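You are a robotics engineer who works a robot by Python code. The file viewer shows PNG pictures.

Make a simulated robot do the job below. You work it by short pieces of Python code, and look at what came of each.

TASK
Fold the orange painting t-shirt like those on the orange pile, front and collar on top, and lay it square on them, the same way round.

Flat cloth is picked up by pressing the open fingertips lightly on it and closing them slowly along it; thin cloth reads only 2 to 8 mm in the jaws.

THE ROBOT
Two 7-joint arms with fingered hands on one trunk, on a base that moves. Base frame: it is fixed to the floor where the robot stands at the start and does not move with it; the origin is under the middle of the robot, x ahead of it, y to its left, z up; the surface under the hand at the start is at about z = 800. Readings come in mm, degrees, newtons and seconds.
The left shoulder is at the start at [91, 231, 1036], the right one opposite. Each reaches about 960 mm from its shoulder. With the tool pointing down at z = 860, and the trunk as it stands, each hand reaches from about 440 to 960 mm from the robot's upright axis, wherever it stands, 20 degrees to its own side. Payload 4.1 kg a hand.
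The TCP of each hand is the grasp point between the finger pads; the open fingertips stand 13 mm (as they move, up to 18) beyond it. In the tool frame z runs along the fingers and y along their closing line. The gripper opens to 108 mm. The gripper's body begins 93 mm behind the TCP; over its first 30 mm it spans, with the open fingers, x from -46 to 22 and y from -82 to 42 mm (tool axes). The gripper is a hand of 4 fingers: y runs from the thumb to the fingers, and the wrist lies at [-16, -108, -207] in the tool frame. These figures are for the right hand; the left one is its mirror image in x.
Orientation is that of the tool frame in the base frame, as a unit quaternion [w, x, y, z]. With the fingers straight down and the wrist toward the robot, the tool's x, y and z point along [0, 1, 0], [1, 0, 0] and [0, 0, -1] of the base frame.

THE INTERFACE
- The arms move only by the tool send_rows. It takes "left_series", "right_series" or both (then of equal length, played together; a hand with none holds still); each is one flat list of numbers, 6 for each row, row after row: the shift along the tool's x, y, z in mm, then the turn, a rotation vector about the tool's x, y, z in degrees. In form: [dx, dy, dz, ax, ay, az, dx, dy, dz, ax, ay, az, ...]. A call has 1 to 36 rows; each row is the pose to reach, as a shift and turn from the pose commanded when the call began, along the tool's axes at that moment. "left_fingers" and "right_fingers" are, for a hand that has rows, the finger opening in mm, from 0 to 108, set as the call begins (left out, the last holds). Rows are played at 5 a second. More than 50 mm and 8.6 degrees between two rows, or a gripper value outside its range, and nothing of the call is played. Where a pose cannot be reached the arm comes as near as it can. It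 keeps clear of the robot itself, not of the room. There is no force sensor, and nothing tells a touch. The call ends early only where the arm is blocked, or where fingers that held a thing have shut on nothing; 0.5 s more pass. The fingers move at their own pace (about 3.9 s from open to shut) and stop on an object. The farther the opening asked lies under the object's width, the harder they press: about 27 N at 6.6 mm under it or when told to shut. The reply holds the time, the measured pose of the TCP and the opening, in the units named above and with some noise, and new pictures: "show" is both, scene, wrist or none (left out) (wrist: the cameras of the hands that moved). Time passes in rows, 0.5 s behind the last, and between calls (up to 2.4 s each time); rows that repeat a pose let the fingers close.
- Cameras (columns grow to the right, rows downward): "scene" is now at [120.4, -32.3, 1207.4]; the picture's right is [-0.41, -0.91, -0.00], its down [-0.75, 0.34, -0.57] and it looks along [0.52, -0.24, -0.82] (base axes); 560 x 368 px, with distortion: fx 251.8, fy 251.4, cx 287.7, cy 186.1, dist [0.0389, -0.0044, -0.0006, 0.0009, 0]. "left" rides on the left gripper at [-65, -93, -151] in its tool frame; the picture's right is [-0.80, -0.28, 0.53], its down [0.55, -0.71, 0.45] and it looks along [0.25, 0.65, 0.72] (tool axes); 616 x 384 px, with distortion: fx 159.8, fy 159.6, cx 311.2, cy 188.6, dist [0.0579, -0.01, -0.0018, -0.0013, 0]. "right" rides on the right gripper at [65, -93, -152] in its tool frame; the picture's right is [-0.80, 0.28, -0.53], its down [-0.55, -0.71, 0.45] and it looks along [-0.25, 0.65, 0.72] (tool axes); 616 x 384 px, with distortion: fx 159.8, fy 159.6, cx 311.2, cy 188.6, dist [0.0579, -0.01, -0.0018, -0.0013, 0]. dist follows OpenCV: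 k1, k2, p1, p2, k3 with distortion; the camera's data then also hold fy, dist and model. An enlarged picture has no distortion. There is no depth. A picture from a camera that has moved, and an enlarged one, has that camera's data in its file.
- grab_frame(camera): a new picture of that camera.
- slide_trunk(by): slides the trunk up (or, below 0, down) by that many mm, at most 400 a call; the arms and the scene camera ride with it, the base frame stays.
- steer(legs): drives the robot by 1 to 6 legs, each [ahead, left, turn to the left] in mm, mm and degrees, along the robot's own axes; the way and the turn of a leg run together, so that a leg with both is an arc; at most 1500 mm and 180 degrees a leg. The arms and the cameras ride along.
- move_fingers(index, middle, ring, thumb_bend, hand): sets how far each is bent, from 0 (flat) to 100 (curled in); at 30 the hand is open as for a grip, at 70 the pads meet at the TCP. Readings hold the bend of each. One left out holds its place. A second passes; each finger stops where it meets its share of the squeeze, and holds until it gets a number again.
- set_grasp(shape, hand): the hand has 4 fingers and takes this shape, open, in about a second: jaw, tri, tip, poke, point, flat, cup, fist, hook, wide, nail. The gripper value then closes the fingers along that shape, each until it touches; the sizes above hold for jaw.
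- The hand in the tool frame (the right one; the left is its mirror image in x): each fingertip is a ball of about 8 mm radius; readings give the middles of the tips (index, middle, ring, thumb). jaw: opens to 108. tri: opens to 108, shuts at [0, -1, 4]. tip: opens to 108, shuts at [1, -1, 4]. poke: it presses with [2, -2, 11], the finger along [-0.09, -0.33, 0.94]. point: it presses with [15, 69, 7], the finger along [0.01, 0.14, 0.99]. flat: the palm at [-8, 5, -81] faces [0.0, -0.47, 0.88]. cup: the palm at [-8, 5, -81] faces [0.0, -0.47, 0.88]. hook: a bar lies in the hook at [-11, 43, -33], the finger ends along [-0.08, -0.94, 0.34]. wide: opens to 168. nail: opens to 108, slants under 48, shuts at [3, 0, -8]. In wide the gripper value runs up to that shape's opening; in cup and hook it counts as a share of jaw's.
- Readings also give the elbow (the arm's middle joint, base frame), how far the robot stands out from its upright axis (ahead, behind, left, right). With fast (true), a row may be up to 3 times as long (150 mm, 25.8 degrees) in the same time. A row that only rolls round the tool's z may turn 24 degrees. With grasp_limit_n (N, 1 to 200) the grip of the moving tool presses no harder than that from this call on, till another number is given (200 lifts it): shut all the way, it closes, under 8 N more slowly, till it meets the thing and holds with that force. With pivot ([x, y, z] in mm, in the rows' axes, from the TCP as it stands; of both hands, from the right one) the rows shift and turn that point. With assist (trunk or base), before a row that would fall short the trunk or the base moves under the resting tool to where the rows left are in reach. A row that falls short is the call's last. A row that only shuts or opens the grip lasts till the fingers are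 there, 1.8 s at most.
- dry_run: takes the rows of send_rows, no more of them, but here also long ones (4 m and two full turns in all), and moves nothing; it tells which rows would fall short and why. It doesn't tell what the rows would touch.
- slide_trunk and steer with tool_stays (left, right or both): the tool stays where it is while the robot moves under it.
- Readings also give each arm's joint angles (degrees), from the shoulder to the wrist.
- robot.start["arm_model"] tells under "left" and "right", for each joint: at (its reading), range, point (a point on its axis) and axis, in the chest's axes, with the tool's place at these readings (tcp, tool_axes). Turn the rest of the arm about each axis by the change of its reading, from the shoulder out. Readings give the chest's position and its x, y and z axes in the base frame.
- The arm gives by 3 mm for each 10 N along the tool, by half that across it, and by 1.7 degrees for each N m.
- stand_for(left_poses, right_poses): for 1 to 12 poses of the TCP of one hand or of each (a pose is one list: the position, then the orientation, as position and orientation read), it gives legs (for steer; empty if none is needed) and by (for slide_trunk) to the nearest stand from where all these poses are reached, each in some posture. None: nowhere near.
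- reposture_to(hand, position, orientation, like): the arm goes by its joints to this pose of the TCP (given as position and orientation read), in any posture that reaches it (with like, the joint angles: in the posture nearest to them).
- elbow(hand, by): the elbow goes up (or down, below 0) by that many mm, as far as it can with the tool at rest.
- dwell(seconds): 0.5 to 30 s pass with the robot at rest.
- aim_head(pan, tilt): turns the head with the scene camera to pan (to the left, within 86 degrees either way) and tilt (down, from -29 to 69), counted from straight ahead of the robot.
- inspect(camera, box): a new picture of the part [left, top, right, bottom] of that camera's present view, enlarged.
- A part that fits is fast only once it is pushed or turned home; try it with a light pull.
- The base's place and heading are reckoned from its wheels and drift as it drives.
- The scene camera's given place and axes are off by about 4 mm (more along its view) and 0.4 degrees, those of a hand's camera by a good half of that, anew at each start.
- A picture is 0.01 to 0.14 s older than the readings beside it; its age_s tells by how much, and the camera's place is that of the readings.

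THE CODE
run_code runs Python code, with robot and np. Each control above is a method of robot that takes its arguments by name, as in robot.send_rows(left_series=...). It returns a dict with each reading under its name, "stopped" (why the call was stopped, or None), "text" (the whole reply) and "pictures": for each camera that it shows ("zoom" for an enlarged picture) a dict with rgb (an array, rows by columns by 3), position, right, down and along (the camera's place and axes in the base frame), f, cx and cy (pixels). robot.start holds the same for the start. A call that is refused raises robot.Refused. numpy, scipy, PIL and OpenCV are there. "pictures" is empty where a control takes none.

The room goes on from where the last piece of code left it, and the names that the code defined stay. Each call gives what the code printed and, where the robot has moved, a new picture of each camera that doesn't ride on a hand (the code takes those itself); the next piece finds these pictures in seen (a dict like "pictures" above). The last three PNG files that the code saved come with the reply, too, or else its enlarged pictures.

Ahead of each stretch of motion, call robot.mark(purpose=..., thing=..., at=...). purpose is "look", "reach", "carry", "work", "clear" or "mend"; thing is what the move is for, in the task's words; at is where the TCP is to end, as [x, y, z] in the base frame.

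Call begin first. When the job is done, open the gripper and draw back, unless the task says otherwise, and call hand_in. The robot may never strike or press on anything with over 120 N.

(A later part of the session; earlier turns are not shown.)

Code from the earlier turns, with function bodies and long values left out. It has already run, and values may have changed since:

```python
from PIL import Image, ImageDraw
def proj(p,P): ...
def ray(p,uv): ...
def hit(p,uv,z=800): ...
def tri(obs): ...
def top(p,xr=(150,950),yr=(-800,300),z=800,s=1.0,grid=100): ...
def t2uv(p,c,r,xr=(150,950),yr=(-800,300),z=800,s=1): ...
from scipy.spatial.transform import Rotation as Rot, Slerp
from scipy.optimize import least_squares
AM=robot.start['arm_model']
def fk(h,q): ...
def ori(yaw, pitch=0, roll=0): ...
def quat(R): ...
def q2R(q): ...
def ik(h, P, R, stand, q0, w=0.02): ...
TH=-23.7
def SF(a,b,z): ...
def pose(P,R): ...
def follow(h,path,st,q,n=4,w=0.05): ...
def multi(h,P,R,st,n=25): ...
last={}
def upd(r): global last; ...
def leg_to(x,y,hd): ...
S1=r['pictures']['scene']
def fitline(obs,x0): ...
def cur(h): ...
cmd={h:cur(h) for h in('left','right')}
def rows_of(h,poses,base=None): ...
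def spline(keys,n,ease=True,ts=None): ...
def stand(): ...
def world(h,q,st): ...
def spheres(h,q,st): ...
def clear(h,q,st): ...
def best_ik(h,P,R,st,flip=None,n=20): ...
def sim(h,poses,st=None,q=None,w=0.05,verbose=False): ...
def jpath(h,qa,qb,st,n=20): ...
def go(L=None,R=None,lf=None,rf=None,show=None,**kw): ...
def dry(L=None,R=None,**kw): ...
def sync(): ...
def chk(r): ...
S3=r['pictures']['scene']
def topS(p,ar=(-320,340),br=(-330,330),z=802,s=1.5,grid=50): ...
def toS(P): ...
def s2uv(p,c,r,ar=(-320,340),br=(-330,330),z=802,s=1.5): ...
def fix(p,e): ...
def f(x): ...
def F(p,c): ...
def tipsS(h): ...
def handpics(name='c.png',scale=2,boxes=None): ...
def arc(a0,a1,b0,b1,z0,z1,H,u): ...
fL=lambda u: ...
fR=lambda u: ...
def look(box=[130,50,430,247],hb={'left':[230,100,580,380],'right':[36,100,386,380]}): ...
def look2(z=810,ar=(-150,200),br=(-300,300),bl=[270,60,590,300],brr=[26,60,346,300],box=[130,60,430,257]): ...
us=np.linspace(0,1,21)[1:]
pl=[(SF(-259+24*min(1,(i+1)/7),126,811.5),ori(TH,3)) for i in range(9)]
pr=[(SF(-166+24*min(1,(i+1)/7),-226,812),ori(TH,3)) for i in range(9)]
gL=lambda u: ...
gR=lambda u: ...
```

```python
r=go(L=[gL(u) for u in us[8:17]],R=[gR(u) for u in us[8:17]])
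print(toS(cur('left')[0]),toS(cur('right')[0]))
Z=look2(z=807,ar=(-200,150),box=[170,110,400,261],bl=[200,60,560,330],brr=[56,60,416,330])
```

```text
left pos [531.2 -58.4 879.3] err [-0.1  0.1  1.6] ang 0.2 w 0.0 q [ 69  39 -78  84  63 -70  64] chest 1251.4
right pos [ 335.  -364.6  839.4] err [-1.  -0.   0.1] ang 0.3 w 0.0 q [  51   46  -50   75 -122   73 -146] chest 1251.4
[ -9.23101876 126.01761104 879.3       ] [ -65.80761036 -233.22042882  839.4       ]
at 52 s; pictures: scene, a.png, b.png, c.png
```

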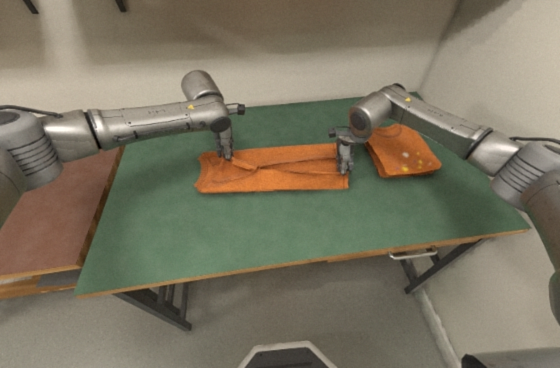

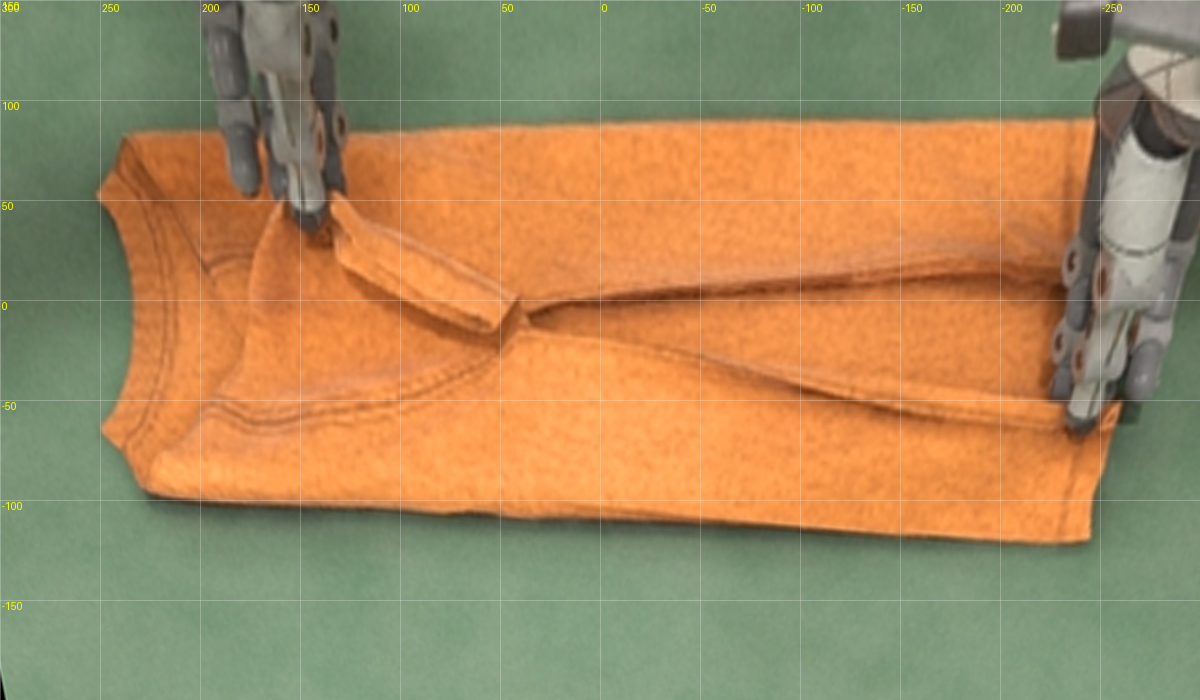

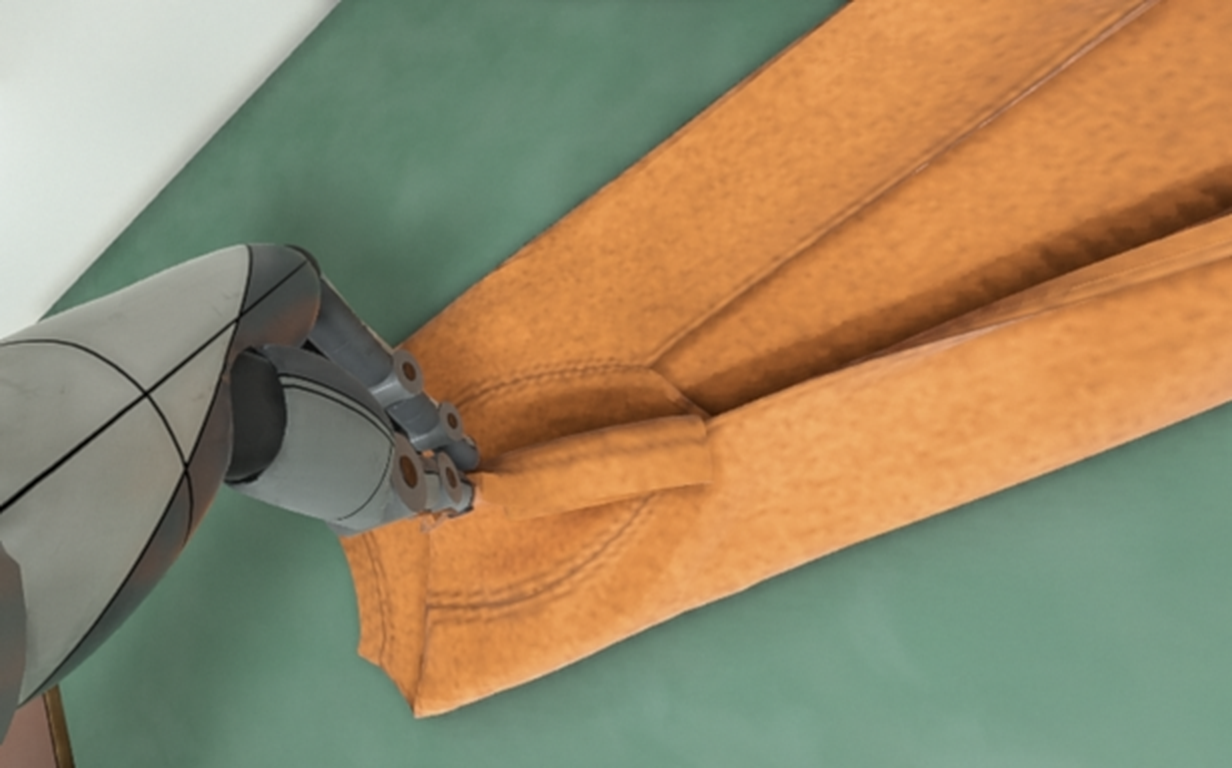

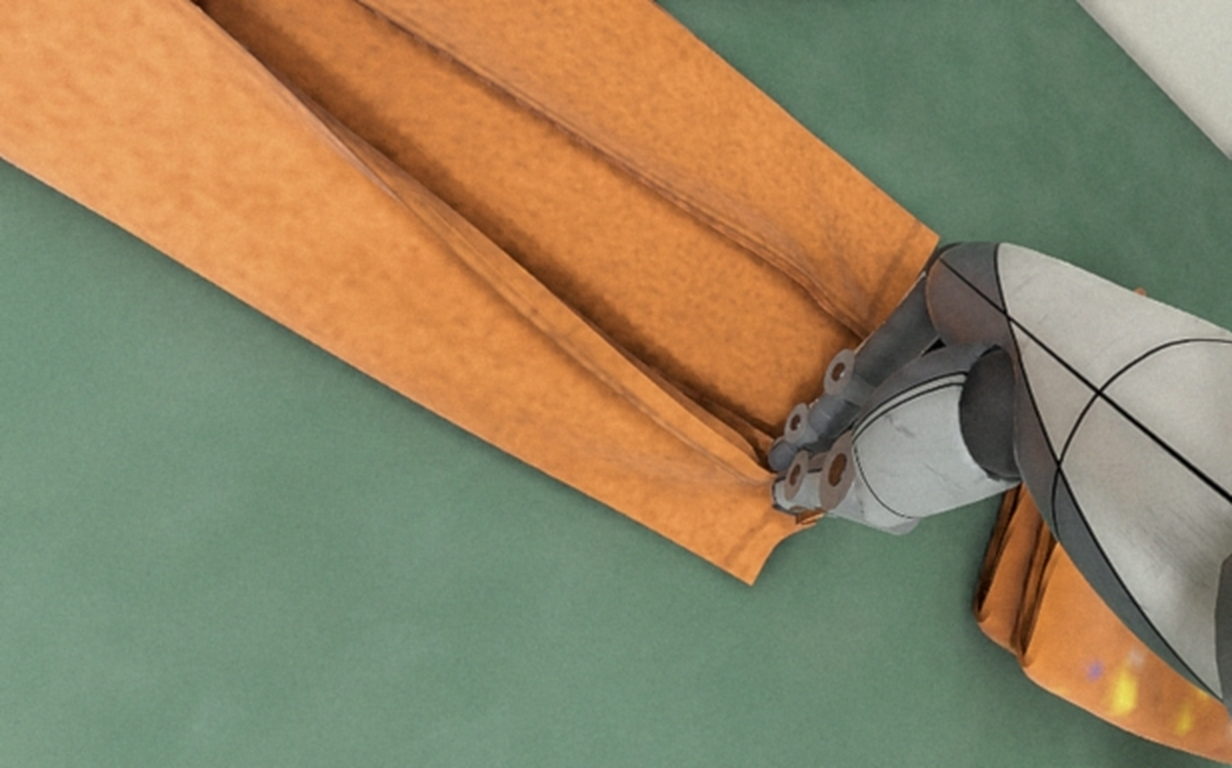

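```python
pl=spline([cmd['left'],(SF(3,126,855),ori(TH,-23)),(SF(8,126,834),ori(TH,-25))],6)
pr=spline([cmd['right'],(SF(-48,-233,835),ori(TH,-23)),(SF(-37,-233,827),ori(TH,-25))],6)
if dry(L=pl,R=pr):
    r=go(L=pl,R=pr)
    print(tipsS('left'),tipsS('right'))
    Z=look2(z=807,ar=(-200,150),box=[170,110,400,261],bl=[200,60,560,330],brr=[56,60,416,330])
```

```text
every row is in reach
left pos [547.5 -65.5 834.9] err [ 0.5 -0.2  0.9] ang 0.3 w 0.0 q [ 68  32 -79  70  68 -66  56] chest 1252.8
right pos [ 360.9 -376.1  827.1] err [-0.6 -0.1  0.1] ang 0.4 w 0.0 q [  54   41  -51   62 -119   73 -154] chest 1252.8
[[  8.4 116.8 831.9]
 [  5.7 136.1 831.4]
 [  9.6 153.3 834. ]
 [ -3.3 125.  834.5]] [[ -38.3 -226.   823.1]
 [ -37.7 -241.3  821.9]
 [ -37.6 -260.2  826.8]
 [ -49.7 -233.9  827. ]]
at 54 s; pictures: scene, a.png, b.png, c.png
```

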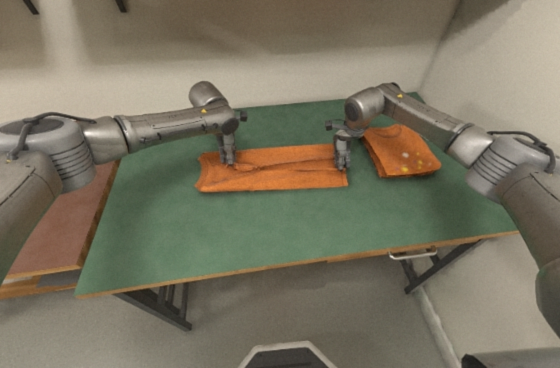

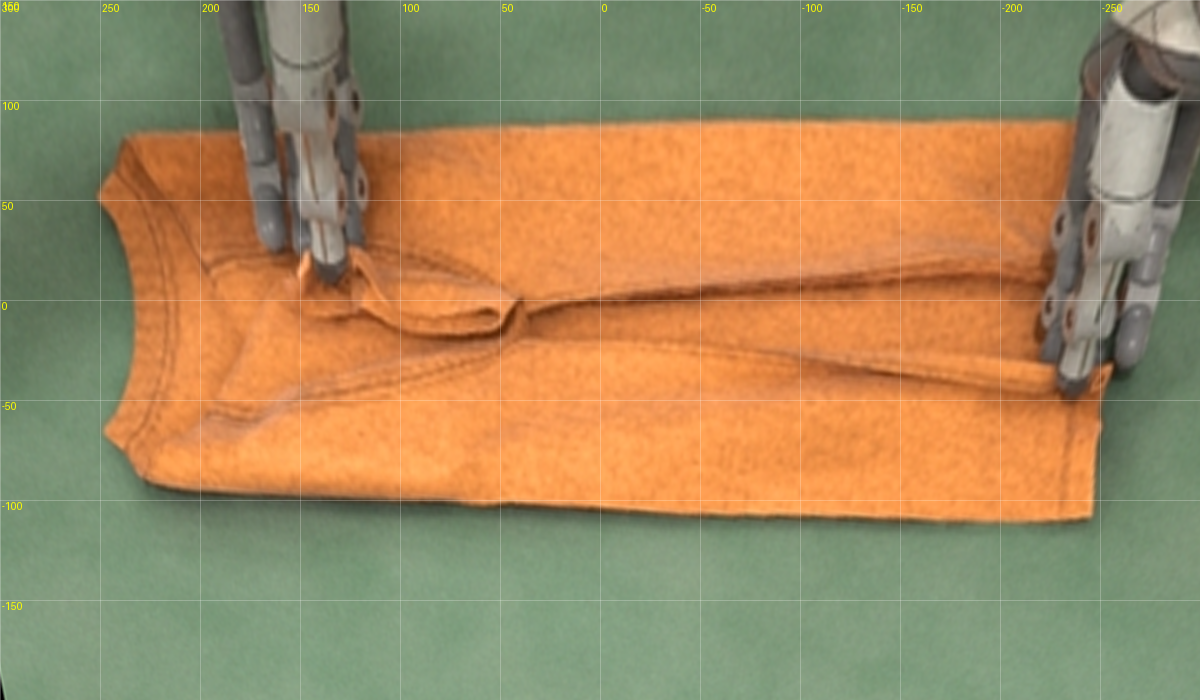

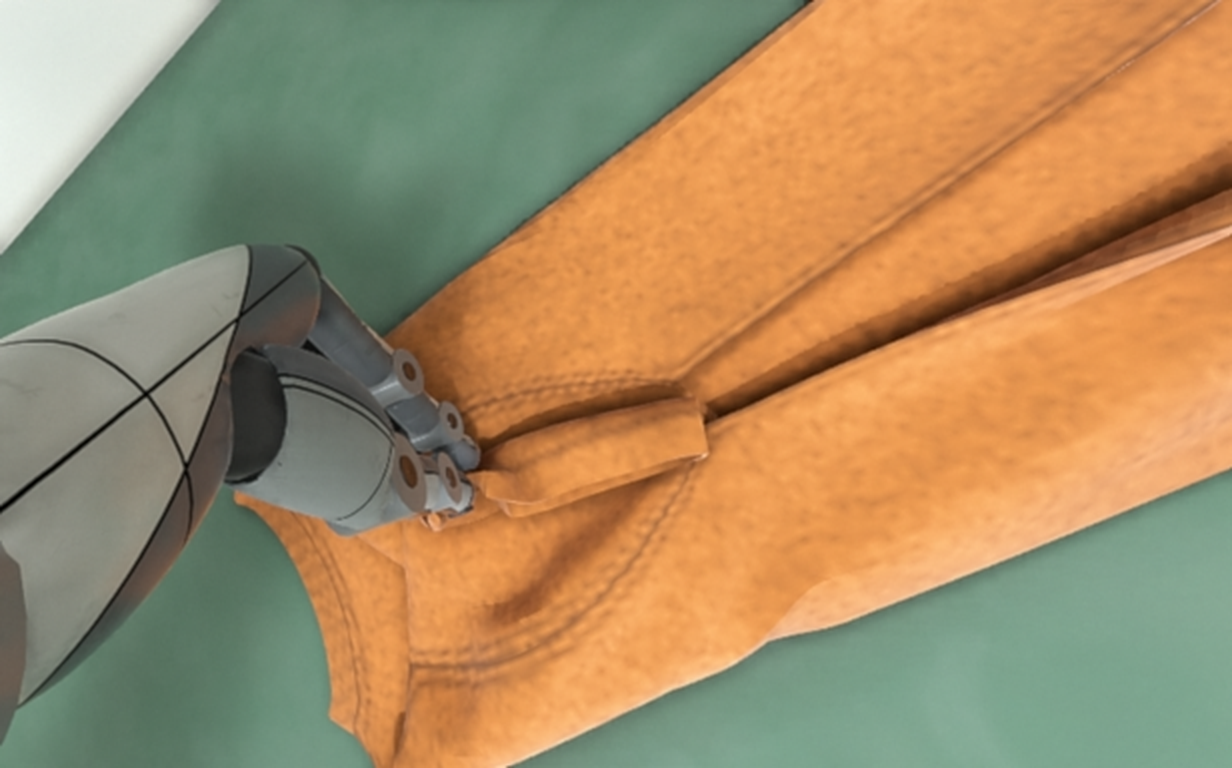

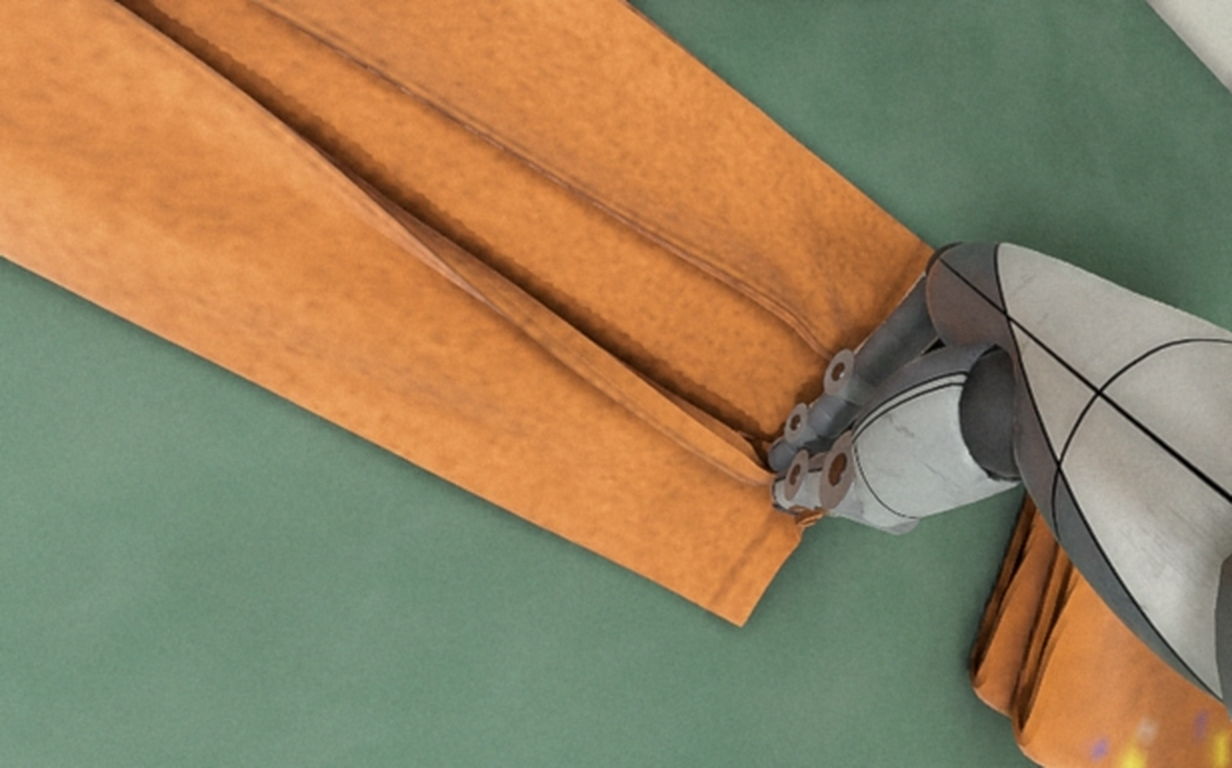

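```python
robot.mark(purpose='clear',thing='near flap of the orange t-shirt',at=[float(v) for v in SF(70,126,838)])
pl=spline([cmd['left'],(SF(0,126,835),ori(TH,-22)),(SF(4,126,837),ori(TH,-14))],6)+spline([(SF(4,126,837),ori(TH,-14)),(SF(30,126,835),ori(TH,-4)),(SF(68,126,836),ori(TH,0))],8)
pr=spline([cmd['right'],(SF(-39,-233,828),ori(TH,-22)),(SF(-35,-233,829),ori(TH,-14))],6)+spline([(SF(-35,-233,829),ori(TH,-14)),(SF(-10,-233,828),ori(TH,-4)),(SF(25,-233,830),ori(TH,0))],8)
if dry(L=pl,R=pr):
    r=go(L=pl,R=pr,lf=28,rf=28)
    print(tipsS('left'),tipsS('right'))
    Z=look2(z=807,ar=(-200,150),box=[170,110,400,261],bl=[200,110,560,380],brr=[56,110,416,380])
```

```text
every row is in reach
left pos [602.1 -89.7 836.9] err [ 0.2 -0.2  0.9] ang 0.2 w 27.1 q [ 63  34 -81  75  37 -53  74] chest 1252.1
right pos [ 417.3 -401.1  829.5] err [-0.9 -0.2 -0.5] ang 0.2 w 28.3 q [  50   43  -50   71 -137   55 -142] chest 1252.1
[[ 90.6 117.4 833.4]
 [ 89.7 135.3 831.7]
 [ 89.3 154.2 836.6]
 [ 45.1 127.3 833.9]] [[  46.5 -224.4  825.5]
 [  46.2 -243.4  824.9]
 [  46.3 -259.9  828.6]
 [   2.3 -234.5  826. ]]
at 58 s; pictures: scene, a.png, b.png, c.png
```

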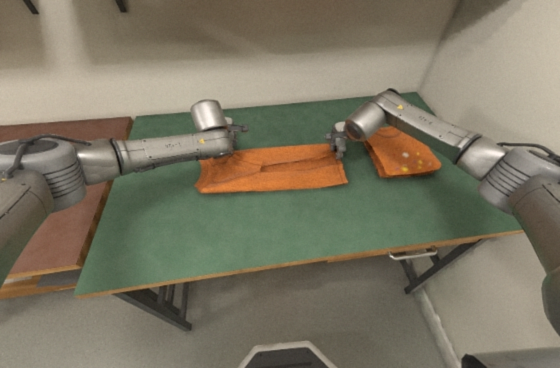

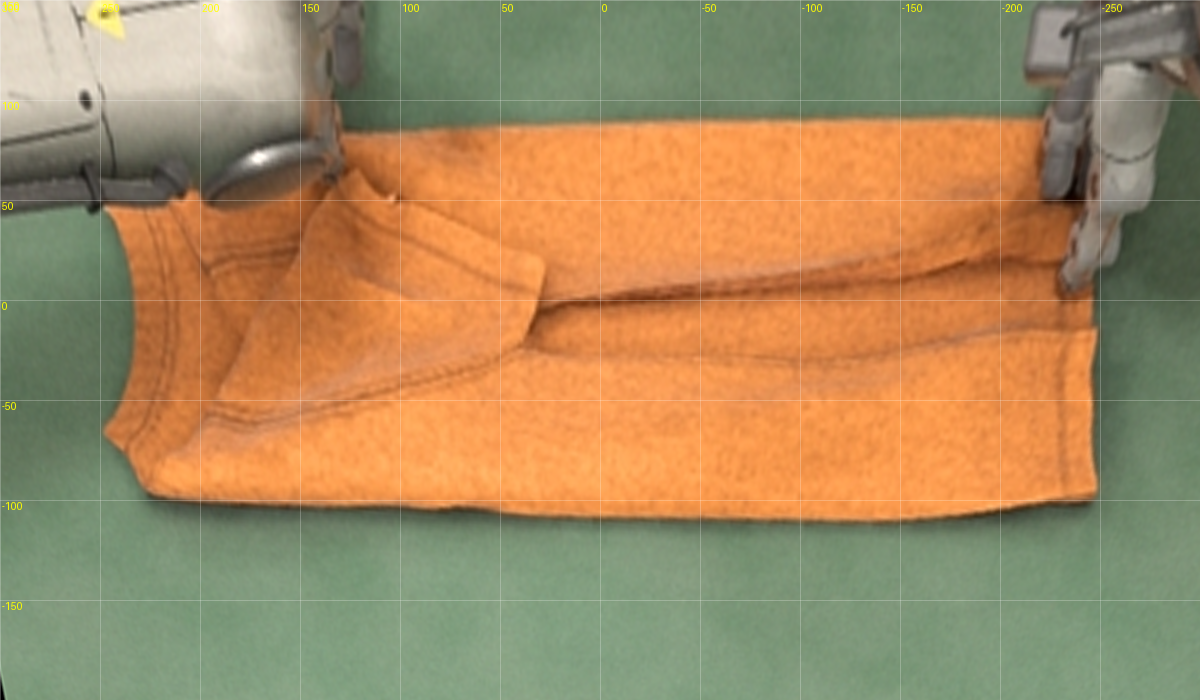

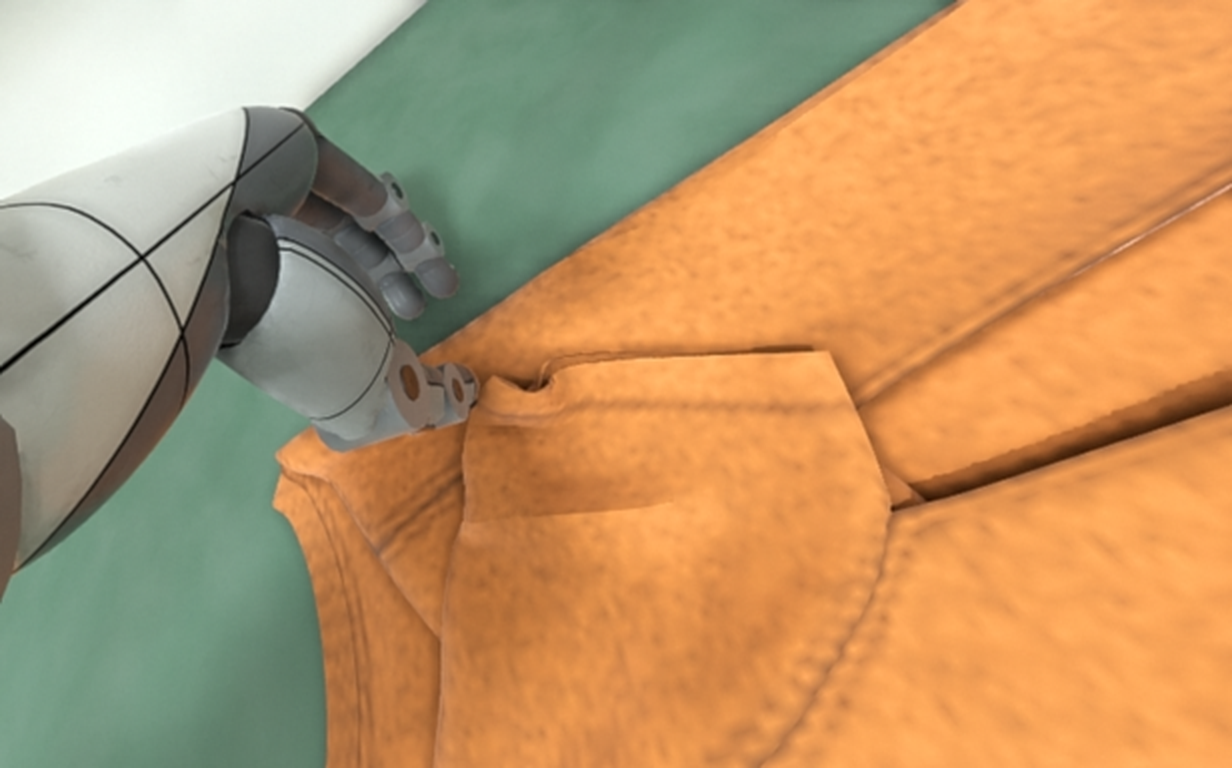

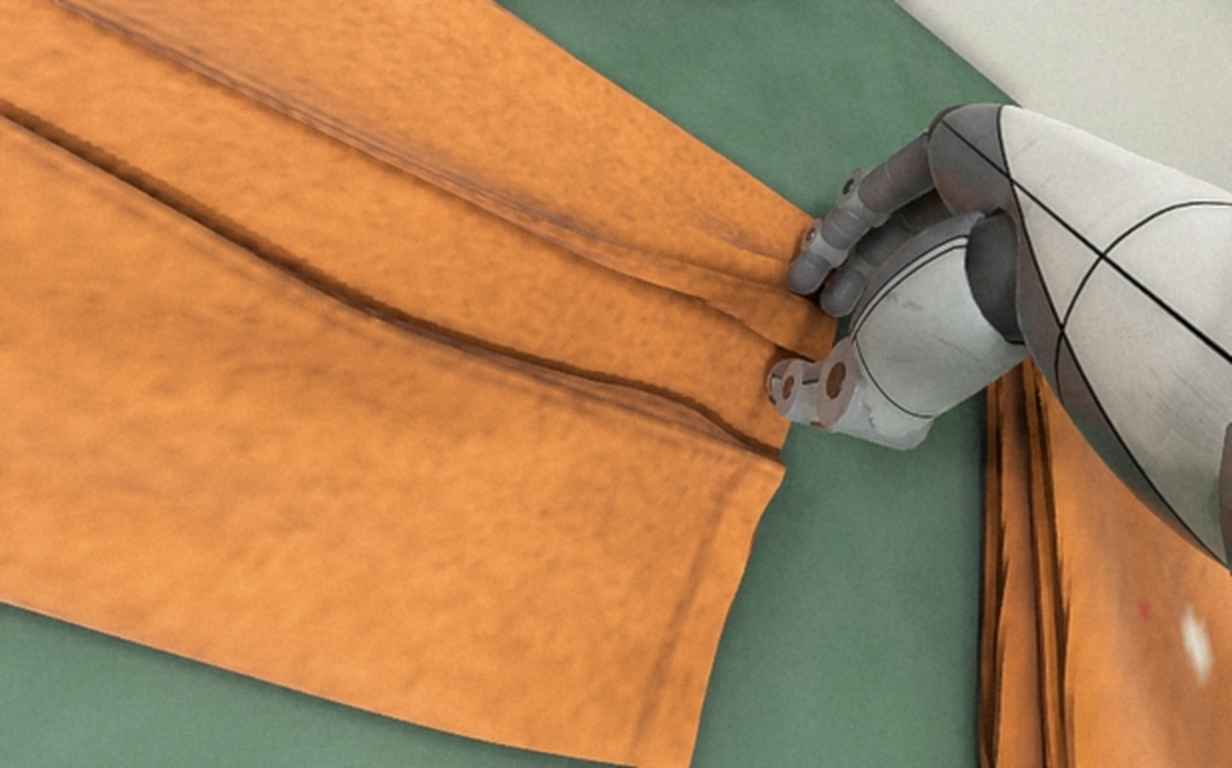

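```python
S4=F(robot.grab_frame(camera='scene')['pictures']['scene'],'scene')
z=robot.inspect(camera='scene',box=[60,220,500,368])['pictures']['zoom'];Image.fromarray(z['rgb']).resize((1120,738),Image.LANCZOS).save('a.png')
topS(S4,ar=(-700,400),br=(-800,800),z=0,s=0.7,grid=100).save('b.png')
X,e=tri([(S4,(190,328)),(F(S3,'scene'),(172,355)),(F(S1,'scene'),(163,325))]);print('left foot',toS(X),e)
X,e=tri([(S4,(408,291)),(F(S3,'scene'),(433,308)),(F(S1,'scene'),(409,270))]);print('right foot',toS(X),e)
X,e=tri([(S4,(393,256)),(F(S3,'scene'),(440,278)),(F(S1,'scene'),(401,241))]);print('handle',toS(X),e)
for zz in (150,250,350):print(zz,toS(hit(S4,(288,343),zz)).round(),toS(hit(S4,(240,365),zz)).round())
print(toS(last['robot x, y, heading']))
```

```text
left foot [-327.15988124  464.94769626  -16.49272599] [np.float64(0.37885746660795067), np.float64(0.8102977503369757), np.float64(0.6043280180042923)]
right foot [-250.44019831 -700.29649739  -12.84156564] [np.float64(1.3756208001665164), np.float64(2.6716362809212484), np.float64(3.353026877328762)]
handle [-311.10202145 -356.97460119  700.28765768] [np.float64(1.2695395877963889), np.float64(1.6989599815473508), np.float64(2.1085153978980062)]
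150 [-454.  -22.  150.] [-512.  184.  150.]
250 [-465.  -21.  250.] [-518.  169.  250.]
350 [-475.  -20.  350.] [-524.  154.  350.]
[-725.36440751   -3.01269363  -24.1       ]
at 58 s; pictures: a.png, b.png
```

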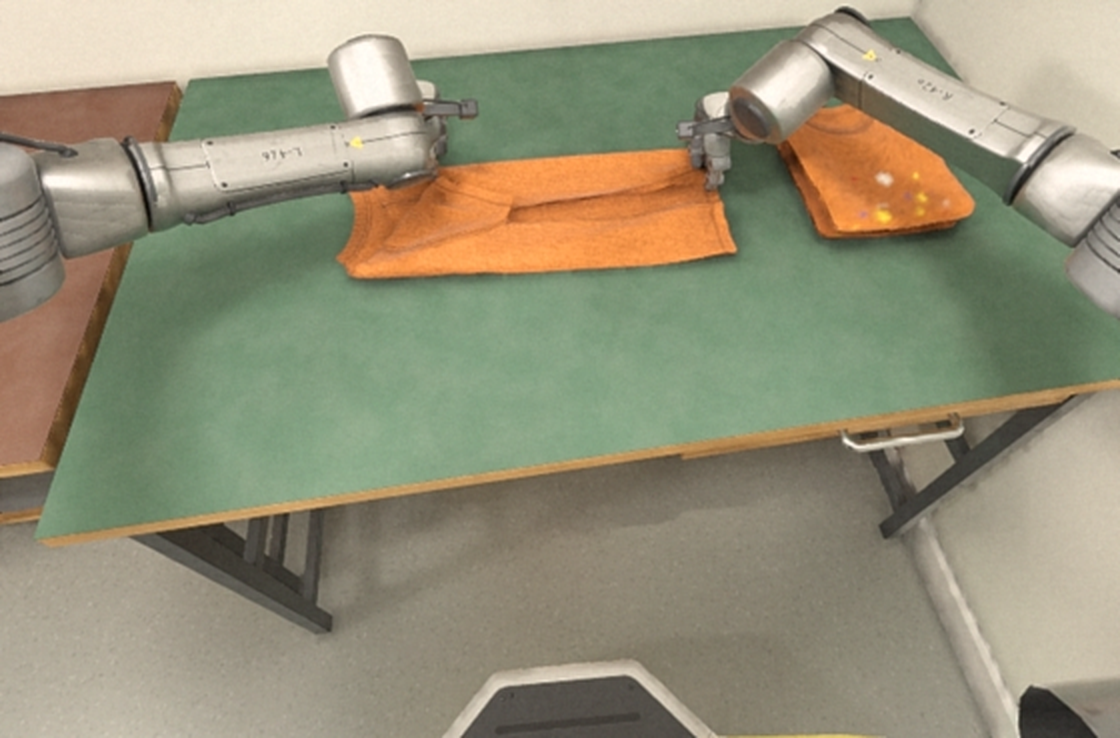

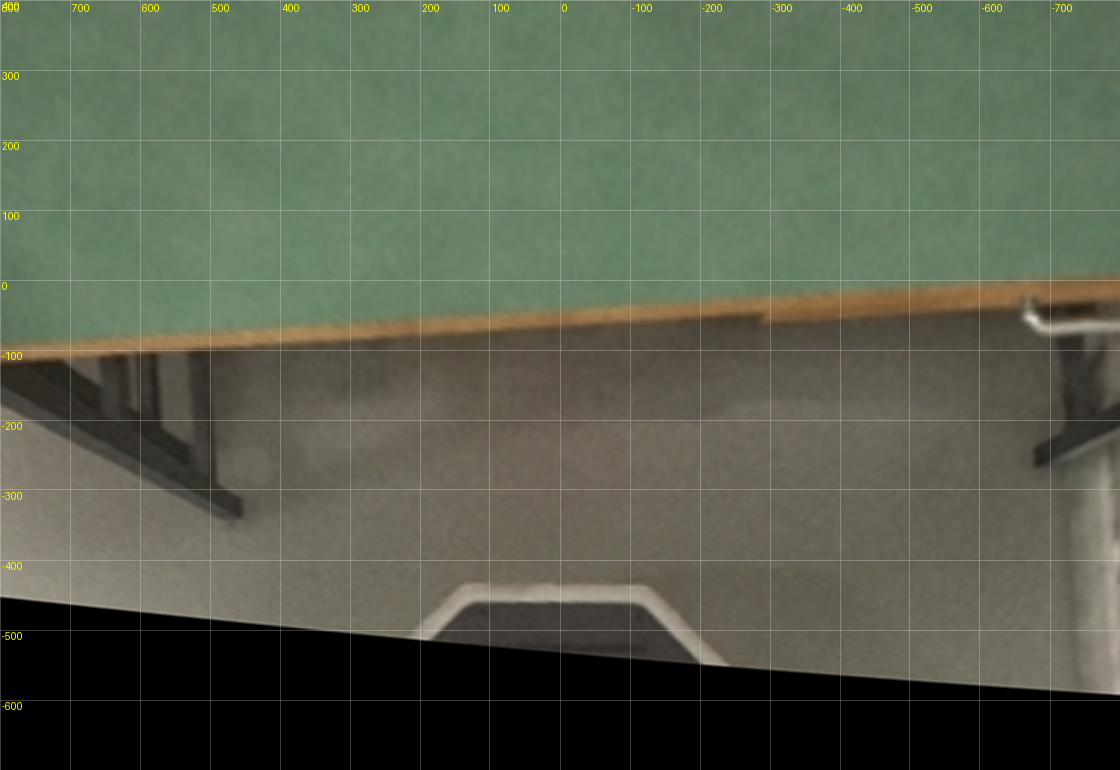

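```python
def arcb(b0,b1,a0,a1,z0,z1,H,u):
    th=np.pi*u;k=1-0.13*np.sin(2*th)**2
    return SF(a0+(a1-a0)*u,(b0+b1)/2+(b0-b1)/2*np.cos(th)*k,z0+(z1-z0)*u+H*np.sin(th)*k)
def mkst(a,b,dh,cz): 
    p=SF(a,b,0);return [p[0],p[1],TH+dh,cz]
def pair(ql,qr,st):
    A=spheres('left',ql,st);B=spheres('right',qr,st)
    return min((int(np.linalg.norm(c-d)-r-s),n,m) for c,r,n in A for d,s,m in B)
def sim2(L,R,st,ql,qr,verbose=False):
    mn={};em=[0,0];pm=(999,);mar=[999,999]
    ql=np.array(ql,float);qr=np.array(qr,float)
    for i,(l,r_) in enumerate(zip(L,R)):
        ql,e1,e2=ik('left',*l,st,ql,0.05);el=e1+4*e2
        qr,e1,e2=ik('right',*r_,st,qr,0.05);er=e1+4*e2
        em=[max(em[0],int(el)),max(em[1],int(er))]
        p=pair(ql,qr,st)+(i,);pm=min(pm,p)
        for h,q in(('left',ql),('right',qr)):
            for k,v in clear(h,q,st).items():
                if k not in mn or v[0]<mn[k][0]:mn[k]=v+(h[0],i)
        if verbose:print(i,ql.round().astype(int),int(el),qr.round().astype(int),int(er),p[:3])
    return ql,qr,em,pm,mn
def hemL(u,yaw=-62):return (arcb(-205,200,62,58,815,845,185,u),ori(TH+yaw,25*u))
def hemR(u,yaw=62):return (arcb(-205,200,-78,-74,815,845,185,u),ori(TH+yaw,-25*u))
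qL0=np.array(last['left_joint angles']);qR0=np.array(last['right_joint angles'])
U=np.linspace(0,1,9)
for a_,b_,dh,cz in((-570,0,0,1250),(-540,0,0,1250),(-560,100,-10,1250),(-560,150,-20,1250),(-560,80,-10,1180)):
    st=mkst(a_,b_,dh,cz)
    L=[(SF(60,0,900),ori(TH-30))]+[hemL(u) for u in U];R=[(SF(-70,-230,900),ori(TH+30))]+[hemR(u) for u in U]
    ql,qr,em,pm,mn=sim2(L,R,st,qL0,qR0);print((a_,b_,dh,cz),'hem',em,pm,mn)
    L=[(SF(60,230,900),ori(TH-80))]*4+[(SF(60,215,815),ori(TH-90,5))];R=[(SF(-90,230,900),ori(TH+y)) for y in(30,0,-30,-60)]+[(SF(-75,215,815),ori(TH-60,5))]
    ql,qr,em,pm,mn=sim2(L,R,st,ql,qr);print('     pick',em,pm,ql.round(),qr.round())
```

```text
(-570, 0, 0, 1250) hem [0, 2] (6, 'hand', 'hand', 9) {'side': (86, 'upper', 'r', 0), 'back': (214, 'knuckle', 'l', 0), 'shelf': (54, 'wrist', 'l', 5), 'table': (31, 'knuckle', 'r', 1)}
     pick [0, 13] (18, 'cam', 'cam', 3) [  84.   47. -139.   77.   23.   39.   44.] [  75.  -20.  -77.   42. -139.  107.  -45.]
(-540, 0, 0, 1250) hem [0, 0] (6, 'hand', 'hand', 9) {'side': (78, 'upper', 'r', 0), 'back': (214, 'knuckle', 'l', 0), 'shelf': (54, 'wrist', 'l', 5), 'table': (31, 'knuckle', 'r', 1)}
     pick [0, 10] (18, 'cam', 'cam', 3) [  84.   51. -138.   84.   23.   34.   42.] [  74.  -20.  -79.   47. -138.  110.  -41.]
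(-560, 100, -10, 1250) hem [0, 18] (7, 'cam', 'hand', 7) {'side': (159, 'upper', 'r', 0), 'back': (214, 'knuckle', 'l', 0), 'shelf': (54, 'wrist', 'l', 5), 'table': (31, 'knuckle', 'r', 1)}
     pick [0, 0] (18, 'cam', 'cam', 3) [ 44.  58. -61.  99.  99. -45. -48.] [  94.  -20. -110.   53.  -99.   90.  -35.]
(-560, 150, -20, 1250) hem [0, 33] (7, 'cam', 'hand', 7) {'side': (249, 'upper', 'r', 0), 'back': (214, 'knuckle', 'l', 0), 'shelf': (47, 'upper', 'l', 5), 'table': (32, 'knuckle', 'l', 1)}
     pick [0, 0] (18, 'cam', 'cam', 3) [ 35.  66. -56. 107.  92. -40. -38.] [  85.  -20.  -96.   57. -122.   99.  -42.]
(-560, 80, -10, 1180) hem [0, 2] (7, 'cam', 'hand', 7) {'side': (138, 'upper', 'r', 0), 'back': (214, 'knuckle', 'l', 0), 'shelf': (54, 'wrist', 'l', 5), 'table': (31, 'knuckle', 'r', 1)}
     pick [0, 0] (18, 'cam', 'cam', 3) [ 47.  65. -58. 105. 103. -48. -45.] [ 109.  -20. -112.   57.  -84.   87.  -36.]
at 58 s; pictures: none, as the robot has not moved
```

```python
def sm(u,a,b):
    t=np.clip((u-a)/(b-a),0,1);return t*t*(3-2*t)
def hemL(u):return (arcb(-212,200,65,62,816,842,175,u),ori(TH-85,30*sm(u,0,0.55)))
def hemR(u):return (arcb(-204,205,-78,-78,816,842,175,u),ori(TH+85,-25*sm(u,0,0.8)))
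PKL=(SF(68,190,818),ori(TH-90,8));PKR=(SF(-72,190,818),ori(TH-58,8))
for a_,b_,dh,cz in((-550,0,0,1250),(-540,60,-5,1250),(-550,100,-10,1250),(-550,100,-10,1180),(-530,120,0,1200),(-530,140,-10,1200)):
    st=mkst(a_,b_,dh,cz)
    L=[(SF(60,-100,900),ori(TH-40))]+[hemL(u) for u in U];R=[(SF(-90,-260,900),ori(TH+40))]+[hemR(u) for u in U]
    ql,qr,em,pm,mn=sim2(L,R,st,qL0,qR0);print((a_,b_,dh,cz),'hem',em,pm,{k:v[0] for k,v in mn.items()},ql.round(),qr.round())
    L=[(SF(80,260,880),ori(TH-90))]*5+[PKL];R=[(SF(-110,240,880),ori(TH+y)) for y in(55,25,0,-30,-58)]+[PKR]
    ql,qr,em,pm,mn=sim2(L,R,st,ql,qr);print('     pick',em,pm,ql.round(),qr.round())
```

```text
(-550, 0, 0, 1250) hem [0, 28] (43, 'hand', 'hand', 8) {'side': 65, 'back': 203, 'shelf': 68, 'table': 32} [ 33.  47. -33.  82. 120. -63. -77.] [ 126.  -20. -139.   73. -161.  -21.  -53.]
     pick [0, 0] (0, 'upper', 'wrist', 4) [ 41.  46. -45.  88.  99. -63. -61.] [  85.  -20.  -98.   45. -115.  102.  -37.]
(-540, 60, -5, 1250) hem [0, 16] (43, 'hand', 'hand', 8) {'side': 137, 'back': 203, 'shelf': 68, 'table': 32} [ 28.  51. -35.  93. 118. -52. -72.] [ 128.  -20. -137.   79. -161.  -18.  -57.]
     pick [0, 0] (18, 'upper', 'wrist', 4) [ 38.  50. -47.  97.  94. -56. -51.] [  98.  -20. -116.   57.  -92.   89.  -30.]
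(-550, 100, -10, 1250) hem [0, 15] (43, 'hand', 'hand', 8) {'side': 226, 'back': 203, 'shelf': 68, 'table': 33} [ 25.  53. -34.  96. 116. -47. -68.] [ 128.  -20. -137.   79. -161.  -19.  -62.]
     pick [0, 0] (31, 'cam', 'cam', 5) [ 35.  51. -46.  99.  92. -53. -47.] [ 101.  -20. -117.   60.  -92.   86.  -31.]
(-550, 100, -10, 1180) hem [0, 32] (43, 'hand', 'hand', 8) {'side': 208, 'back': 203, 'shelf': 68, 'table': 32} [ 27.  59. -33. 104. 117. -46. -60.] [ 139.  -19. -136.   81. -155.  -27.  -63.]
     pick [0, 0] (24, 'upper', 'wrist', 4) [ 39.  56. -45. 106.  94. -55. -40.] [ 121.  -20. -124.   68.  -71.   75.  -33.]
(-530, 120, 0, 1200) hem [0, 77] (43, 'hand', 'hand', 8) {'side': 198, 'back': 203, 'shelf': 68, 'table': 24} [ 34.  43. -37. 100. 105. -51. -56.] [ 133.   -9. -138.   95. -156.  -14.  -64.]
     pick [0, 0] (31, 'cam', 'cam', 5) [ 45.  40. -49.  99.  88. -60. -40.] [ 113.   -9. -125.   81.  -78.   76.  -19.]
(-530, 140, -10, 1200) hem [0, 42] (43, 'hand', 'hand', 8) {'side': 228, 'back': 203, 'shelf': 68, 'table': 30} [ 28.  57. -39. 108. 111. -39. -55.] [ 137.  -16. -136.   88. -152.  -20.  -69.]
     pick [0, 0] (31, 'cam', 'cam', 5) [ 40.  54. -51. 108.  88. -51. -34.] [ 116.  -16. -122.   77.  -80.   76.  -25.]
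at 58 s; pictures: none, as the robot has not moved
```

```python
stN=stand()
def carry_pose(P,R,sa,sb):
    Ra=Rot.from_euler('z',sb[2]-sa[2],degrees=True).as_matrix()
    return Ra@(np.array(P)-[sa[0],sa[1],sa[3]])+[sb[0],sb[1],sb[3]],Ra@R
EA=5.5;PC=np.array([22,-452])
def PF(e,l,z):
    t=np.radians(EA);return SF(PC[0]+e*np.cos(t)-l*np.sin(t),PC[1]+e*np.sin(t)+l*np.cos(t),z)
def hold(ca,cb,z,rot,pitch):
    t=np.radians(rot);d=np.array([np.cos(t),np.sin(t)])
    l=np.array([ca,cb])+70*d;r=np.array([ca,cb])-70*d
    return (SF(*l,z),ori(TH-90+rot,pitch)),(SF(*r,z),ori(TH-58+rot,pitch))
for a_,b_,dh in((-545,80,-8),(-550,100,-12)):
    st=mkst(a_,b_,dh,1252)
    preR=(SF(-85,-228,890),ori(TH+85));preL=(SF(64,-215,890),ori(TH-85))
    qr,e1,e2=ik('right',*preR,st,np.array([42,45,-55,86,100,-52,-69.]),0.03)
    print('pre R',qr.round(),round(e1+e2),toS(carry_pose(*preR,st,stN)[0]).round())
    qs=sim('right',[(SF(-10,-233,845),ori(TH)),(SF(-60,-233,900),ori(TH))])[0]
    print(' flip',qs.round(),jpath('right',qs,qr,stN))
    L=[(SF(60,-100,900),ori(TH-40)),preL]+[hemL(u) for u in U];R=[preR,preR]+[hemR(u) for u in U]
    ql,qr,em,pm,mn=sim2(L,R,st,qL0,qr);print((a_,b_,dh),'hem',em,pm,{k:v[0] for k,v in mn.items()},ql.round(),qr.round())
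    L=[(SF(80,260,880),ori(TH-90))]*5+[PKL];R=[(SF(-110,240,880),ori(TH+y)) for y in(55,25,0,-30,-58)]+[PKR]
    ql,qr,em,pm,mn=sim2(L,R,st,ql,qr);print('     pick',em,pm,ql.round(),qr.round())
    H=[hold(-2,170,880,0,0),hold(-10,100,970,0,0),hold(-30,30,1040,15,0),hold(-60,-20,1070,45,0),hold(-80,-80,1075,75,0),hold(-90,-130,1075,95.5,0)]
    ql,qr,em,pm,mn=sim2([h[0] for h in H],[h[1] for h in H],st,ql,qr);print('     lift',em,pm,{k:v for k,v in mn.items()},ql.round(),qr.round())
    for a2,b2,d2 in((-580,-150,-15),(-600,-200,-10),(-600,-100,-20)):
        s2=mkst(a2,b2,d2,1252)
        H=[hold(-90,-460,1075,95.5,0),hold(-80,-459,1030,95.5,0),hold(0,-450,980,95.5,-10),hold(88,-443,865,95.5,-25),hold(160,-436,862,95.5,0)]
        o=sim2([h[0] for h in H],[h[1] for h in H],s2,ql,qr);print('        place',(a2,b2,d2),o[2],o[3],o[4]['side'],o[4]['shelf'],o[0].round(),o[1].round())
```

```text
pre R [ 40.  69. -53. 119.  99. -56. -47.] 0 [-229. -247.  890.]
 flip [  48.   53.  -47.   95. -137.   67. -132.] (350, 890, {'side': (102, 'upper', 1.0), 'back': (351, 'knuckle', 0.65), 'shelf': (150, 'knuckle', 0.6), 'table': (107, 'knuckle', 1.0)})
(-545, 80, -8) hem [0, 0] (43, 'hand', 'hand', 9) {'side': 149, 'back': 203, 'shelf': 68, 'table': 33} [ 26.  53. -35.  95. 118. -49. -71.] [ 69.   4. -82.  93.  64. -74.   9.]
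     pick [0, 108] (46, 'cam', 'cam', 5) [ 36.  51. -47.  98.  93. -54. -49.] [  23.  -20.  -65.   73.  -31. -112.  110.]
     lift [0, 114] (22, 'cam', 'cam', 5) {'side': (274, 'upper', 'r', 5), 'back': (185, 'wrist', 'l', 0), 'shelf': (0, 'wrist', 'l', 1), 'table': (53, 'upper', 'r', 3)} [  91.   22.  -78.  131.   64. -112.  136.] [  29.   34.   -2.  141.   65. -112.   15.]
        place (-580, -150, -15) [0, 0] (-6, 'cam', 'cam', 3) (17, 'upper', 'r', 0) (76, 'wrist', 'r', 3) [ 75.  15. -91.  66.  44. -71. 103.] [ 55.  18. -23.  51.  57. -66. -35.]
        place (-600, -200, -10) [0, 0] (-6, 'cam', 'cam', 3) (-13, 'upper', 'r', 0) (76, 'wrist', 'r', 3) [ 75.  14. -91.  64.  43. -68.  97.] [ 52.  20. -23.  57.  54. -66. -28.]
        place (-600, -100, -20) [0, 23] (-4, 'cam', 'cam', 3) (39, 'wrist', 'r', 0) (77, 'wrist', 'r', 3) [ 75.  13. -91.  56.  47. -69. 100.] [ 72.  15. -49.  21.  90. -53. -52.]
pre R [ 44.  65. -54. 114. 101. -60. -51.] 0 [-204. -231.  890.]
 flip [  48.   53.  -47.   95. -137.   67. -132.] (358, 890, {'side': (120, 'upper', 1.0), 'back': (325, 'knuckle', 0.65), 'shelf': (130, 'knuckle', 0.55), 'table': (107, 'knuckle', 1.0)})
(-550, 100, -12) hem [0, 0] (43, 'hand', 'hand', 9) {'side': 172, 'back': 203, 'shelf': 68, 'table': 33} [ 23.  56. -34.  97. 119. -45. -70.] [ 70.   3. -83.  91.  66. -73.   5.]
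     pick [0, 102] (45, 'cam', 'cam', 5) [ 34.  54. -46. 100.  92. -51. -46.] [  25.  -20.  -68.   73.  -28. -112.  109.]
     lift [0, 107] (22, 'cam', 'cam', 5) {'side': (297, 'upper', 'r', 5), 'back': (185, 'wrist', 'l', 0), 'shelf': (0, 'wrist', 'l', 1), 'table': (57, 'upper', 'r', 3)} [  91.   24.  -79.  130.   65. -112.  138.] [  32.   31.   -4.  137.   64. -112.   10.]
        place (-580, -150, -15) [0, 0] (-6, 'cam', 'cam', 3) (24, 'upper', 'r', 0) (76, 'wrist', 'r', 3) [ 75.  15. -92.  66.  44. -71. 103.] [ 55.  18. -22.  51.  56. -67. -36.]
        place (-600, -200, -10) [0, 0] (-6, 'cam', 'cam', 3) (-6, 'upper', 'r', 0) (76, 'wrist', 'r', 3) [ 75.  14. -91.  64.  43. -68.  98.] [ 52.  19. -22.  57.  53. -67. -29.]
        place (-600, -100, -20) [0, 23] (-4, 'cam', 'cam', 3) (39, 'wrist', 'r', 0) (77, 'wrist', 'r', 3) [ 76.  13. -91.  56.  47. -69. 100.] [ 72.  15. -49.  21.  90. -53. -52.]
at 58 s; pictures: none, as the robot has not moved
```

```python
def ik(h,P,R,stand,q0,w=0.02):
    Rb=Rot.from_euler('z',stand[2],degrees=True).as_matrix()
    Pc=Rb.T@(np.array(P)-np.array([stand[0],stand[1],stand[3]]))-np.array([4,0,0]);Rc=Rb.T@R
    rg=np.array(AM[h]['range']);q0=np.clip(q0,rg[:,0]+1.01,rg[:,1]-1.01)
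    def f(q):
        p,Rq,_=fk(h,q);m=np.minimum(q-rg[:,0],rg[:,1]-q)
        return np.r_[p-Pc,np.degrees(Rot.from_matrix(Rc.T@Rq).as_rotvec())*4,w*(q-q0),3*w*np.maximum(0,22-m)]
    s=least_squares(f,q0,bounds=(rg[:,0]+1,rg[:,1]-1),max_nfev=40)
    e=f(s.x);return s.x,np.linalg.norm(e[:3]),np.linalg.norm(e[3:6])/4
for a_,b_,dh,cz in((-545,80,-8,1252),(-545,140,-20,1252),(-545,170,-30,1252),(-530,150,-15,1300),(-530,170,-25,1300)):
    st=mkst(a_,b_,dh,cz)
    preR=(SF(-85,-228,890),ori(TH+85));preL=(SF(64,-215,890),ori(TH-85))
    qr,e1,e2=ik('right',*preR,st,np.array([60,55,-80,100,110,-45,-60.]),0.03)
    L=[(SF(60,-100,900),ori(TH-40)),preL]+[hemL(u) for u in U];R=[preR,preR]+[hemR(u) for u in U]
    ql,qr,em,pm,mn=sim2(L,R,st,qL0,qr);print((a_,b_,dh,cz),'hem',em,pm,{k:v[0] for k,v in mn.items()},ql.round(),qr.round())
    L=[(SF(80,260,880),ori(TH-90))]*5+[PKL];R=[(SF(-110,240,880),ori(TH+y)) for y in(55,25,0,-30,-58)]+[PKR]
    ql,qr,em,pm,mn=sim2(L,R,st,ql,qr);print('     pick',em,pm,ql.round(),qr.round())
    H=[hold(-2,170,880,0,0),hold(-20,100,970,5,0),hold(-45,30,1040,20,0),hold(-60,-20,1070,45,0),hold(-60,-80,1075,75,0),hold(-50,-130,1075,95.5,0)]
    ql,qr,em,pm,mn=sim2([h[0] for h in H],[h[1] for h in H],st,ql,qr);print('     lift',em,pm,mn['shelf'],ql.round(),qr.round())
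```

```text
(-545, 80, -8, 1252) hem [0, 0] (43, 'hand', 'hand', 9) {'side': 148, 'back': 203, 'shelf': 68, 'table': 33} [ 26.  53. -35.  95. 118. -49. -71.] [ 81.   6. -94.  93.  73. -60.  14.]
     pick [0, 0] (25, 'upper', 'wrist', 4) [ 36.  51. -47.  98.  93. -54. -49.] [  85.  -14. -107.   83.   70. -104.  169.]
     lift [0, 60] (-27, 'cam', 'cam', 3) (5, 'wrist', 'l', 1) [ 99.  27. -86. 127.  65. -99. 134.] [ 33.  47. -13. 135.  67. -96.  17.]
(-545, 140, -20, 1252) hem [0, 0] (43, 'hand', 'hand', 9) {'side': 210, 'back': 203, 'shelf': 68, 'table': 33} [ 16.  63. -32. 104. 121. -35. -69.] [ 85.   0. -96.  91.  78. -57.   5.]
     pick [0, 0] (31, 'cam', 'cam', 5) [ 27.  61. -45. 107.  88. -45. -39.] [  85.  -17. -108.   85.   64. -103.  164.]
     lift [0, 12] (12, 'cam', 'cam', 3) (0, 'upper', 'l', 4) [101.  32. -90. 127.  70. -99. 141.] [ 49.  53. -33. 123.  75. -78.  11.]
(-545, 170, -30, 1252) hem [0, 0] (43, 'hand', 'hand', 9) {'side': 259, 'back': 203, 'shelf': 56, 'table': 33} [ 32.  82. -84. 109.  42.  25.  14.] [ 87.  -7. -96.  85.  83. -57.  -4.]
     pick [0, 0] (31, 'cam', 'cam', 5) [  52.   79. -101.  102.   -0.   13.   60.] [  85.  -22. -108.   82.   59. -101.  157.]
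     lift [0, 0] (21, 'cam', 'cam', 2) (-24, 'fore', 'l', 1) [ 124.   35. -116.  130.   79.  -74.  151.] [ 95.  59. -93. 114.  96. -36.   5.]
(-530, 150, -15, 1300) hem [0, 0] (43, 'hand', 'hand', 9) {'side': 213, 'back': 203, 'shelf': 68, 'table': 33} [ 20.  53. -38.  98. 116. -37. -71.] [ 74.   6. -96.  95.  67. -60.   9.]
     pick [0, 43] (31, 'cam', 'cam', 5) [ 30.  51. -50. 101.  84. -45. -41.] [  18.  -22.  -66.   67.  -35. -111.  107.]
     lift [0, 29] (22, 'cam', 'cam', 4) (5, 'wrist', 'l', 1) [  96.   22.  -91.  121.   64. -100.  140.] [ 30.  40. -11. 127.  64. -96.   2.]
(-530, 170, -25, 1300) hem [0, 0] (43, 'hand', 'hand', 9) {'side': 247, 'back': 203, 'shelf': 57, 'table': 33} [ 38.  73. -91. 103.  43.  25.  11.] [ 78.  -3. -98.  88.  73. -58.   1.]
     pick [0, 43] (31, 'cam', 'cam', 5) [  53.   69. -105.   98.    9.   10.   50.] [  27.  -22.  -79.   66.  -19. -112.  112.]
     lift [0, 22] (22, 'cam', 'cam', 4) (-19, 'fore', 'l', 1) [ 112.   28. -108.  126.   72.  -82.  153.] [ 39.  31. -18. 118.  63. -96.  -4.]
at 58 s; pictures: none, as the robot has not moved
```

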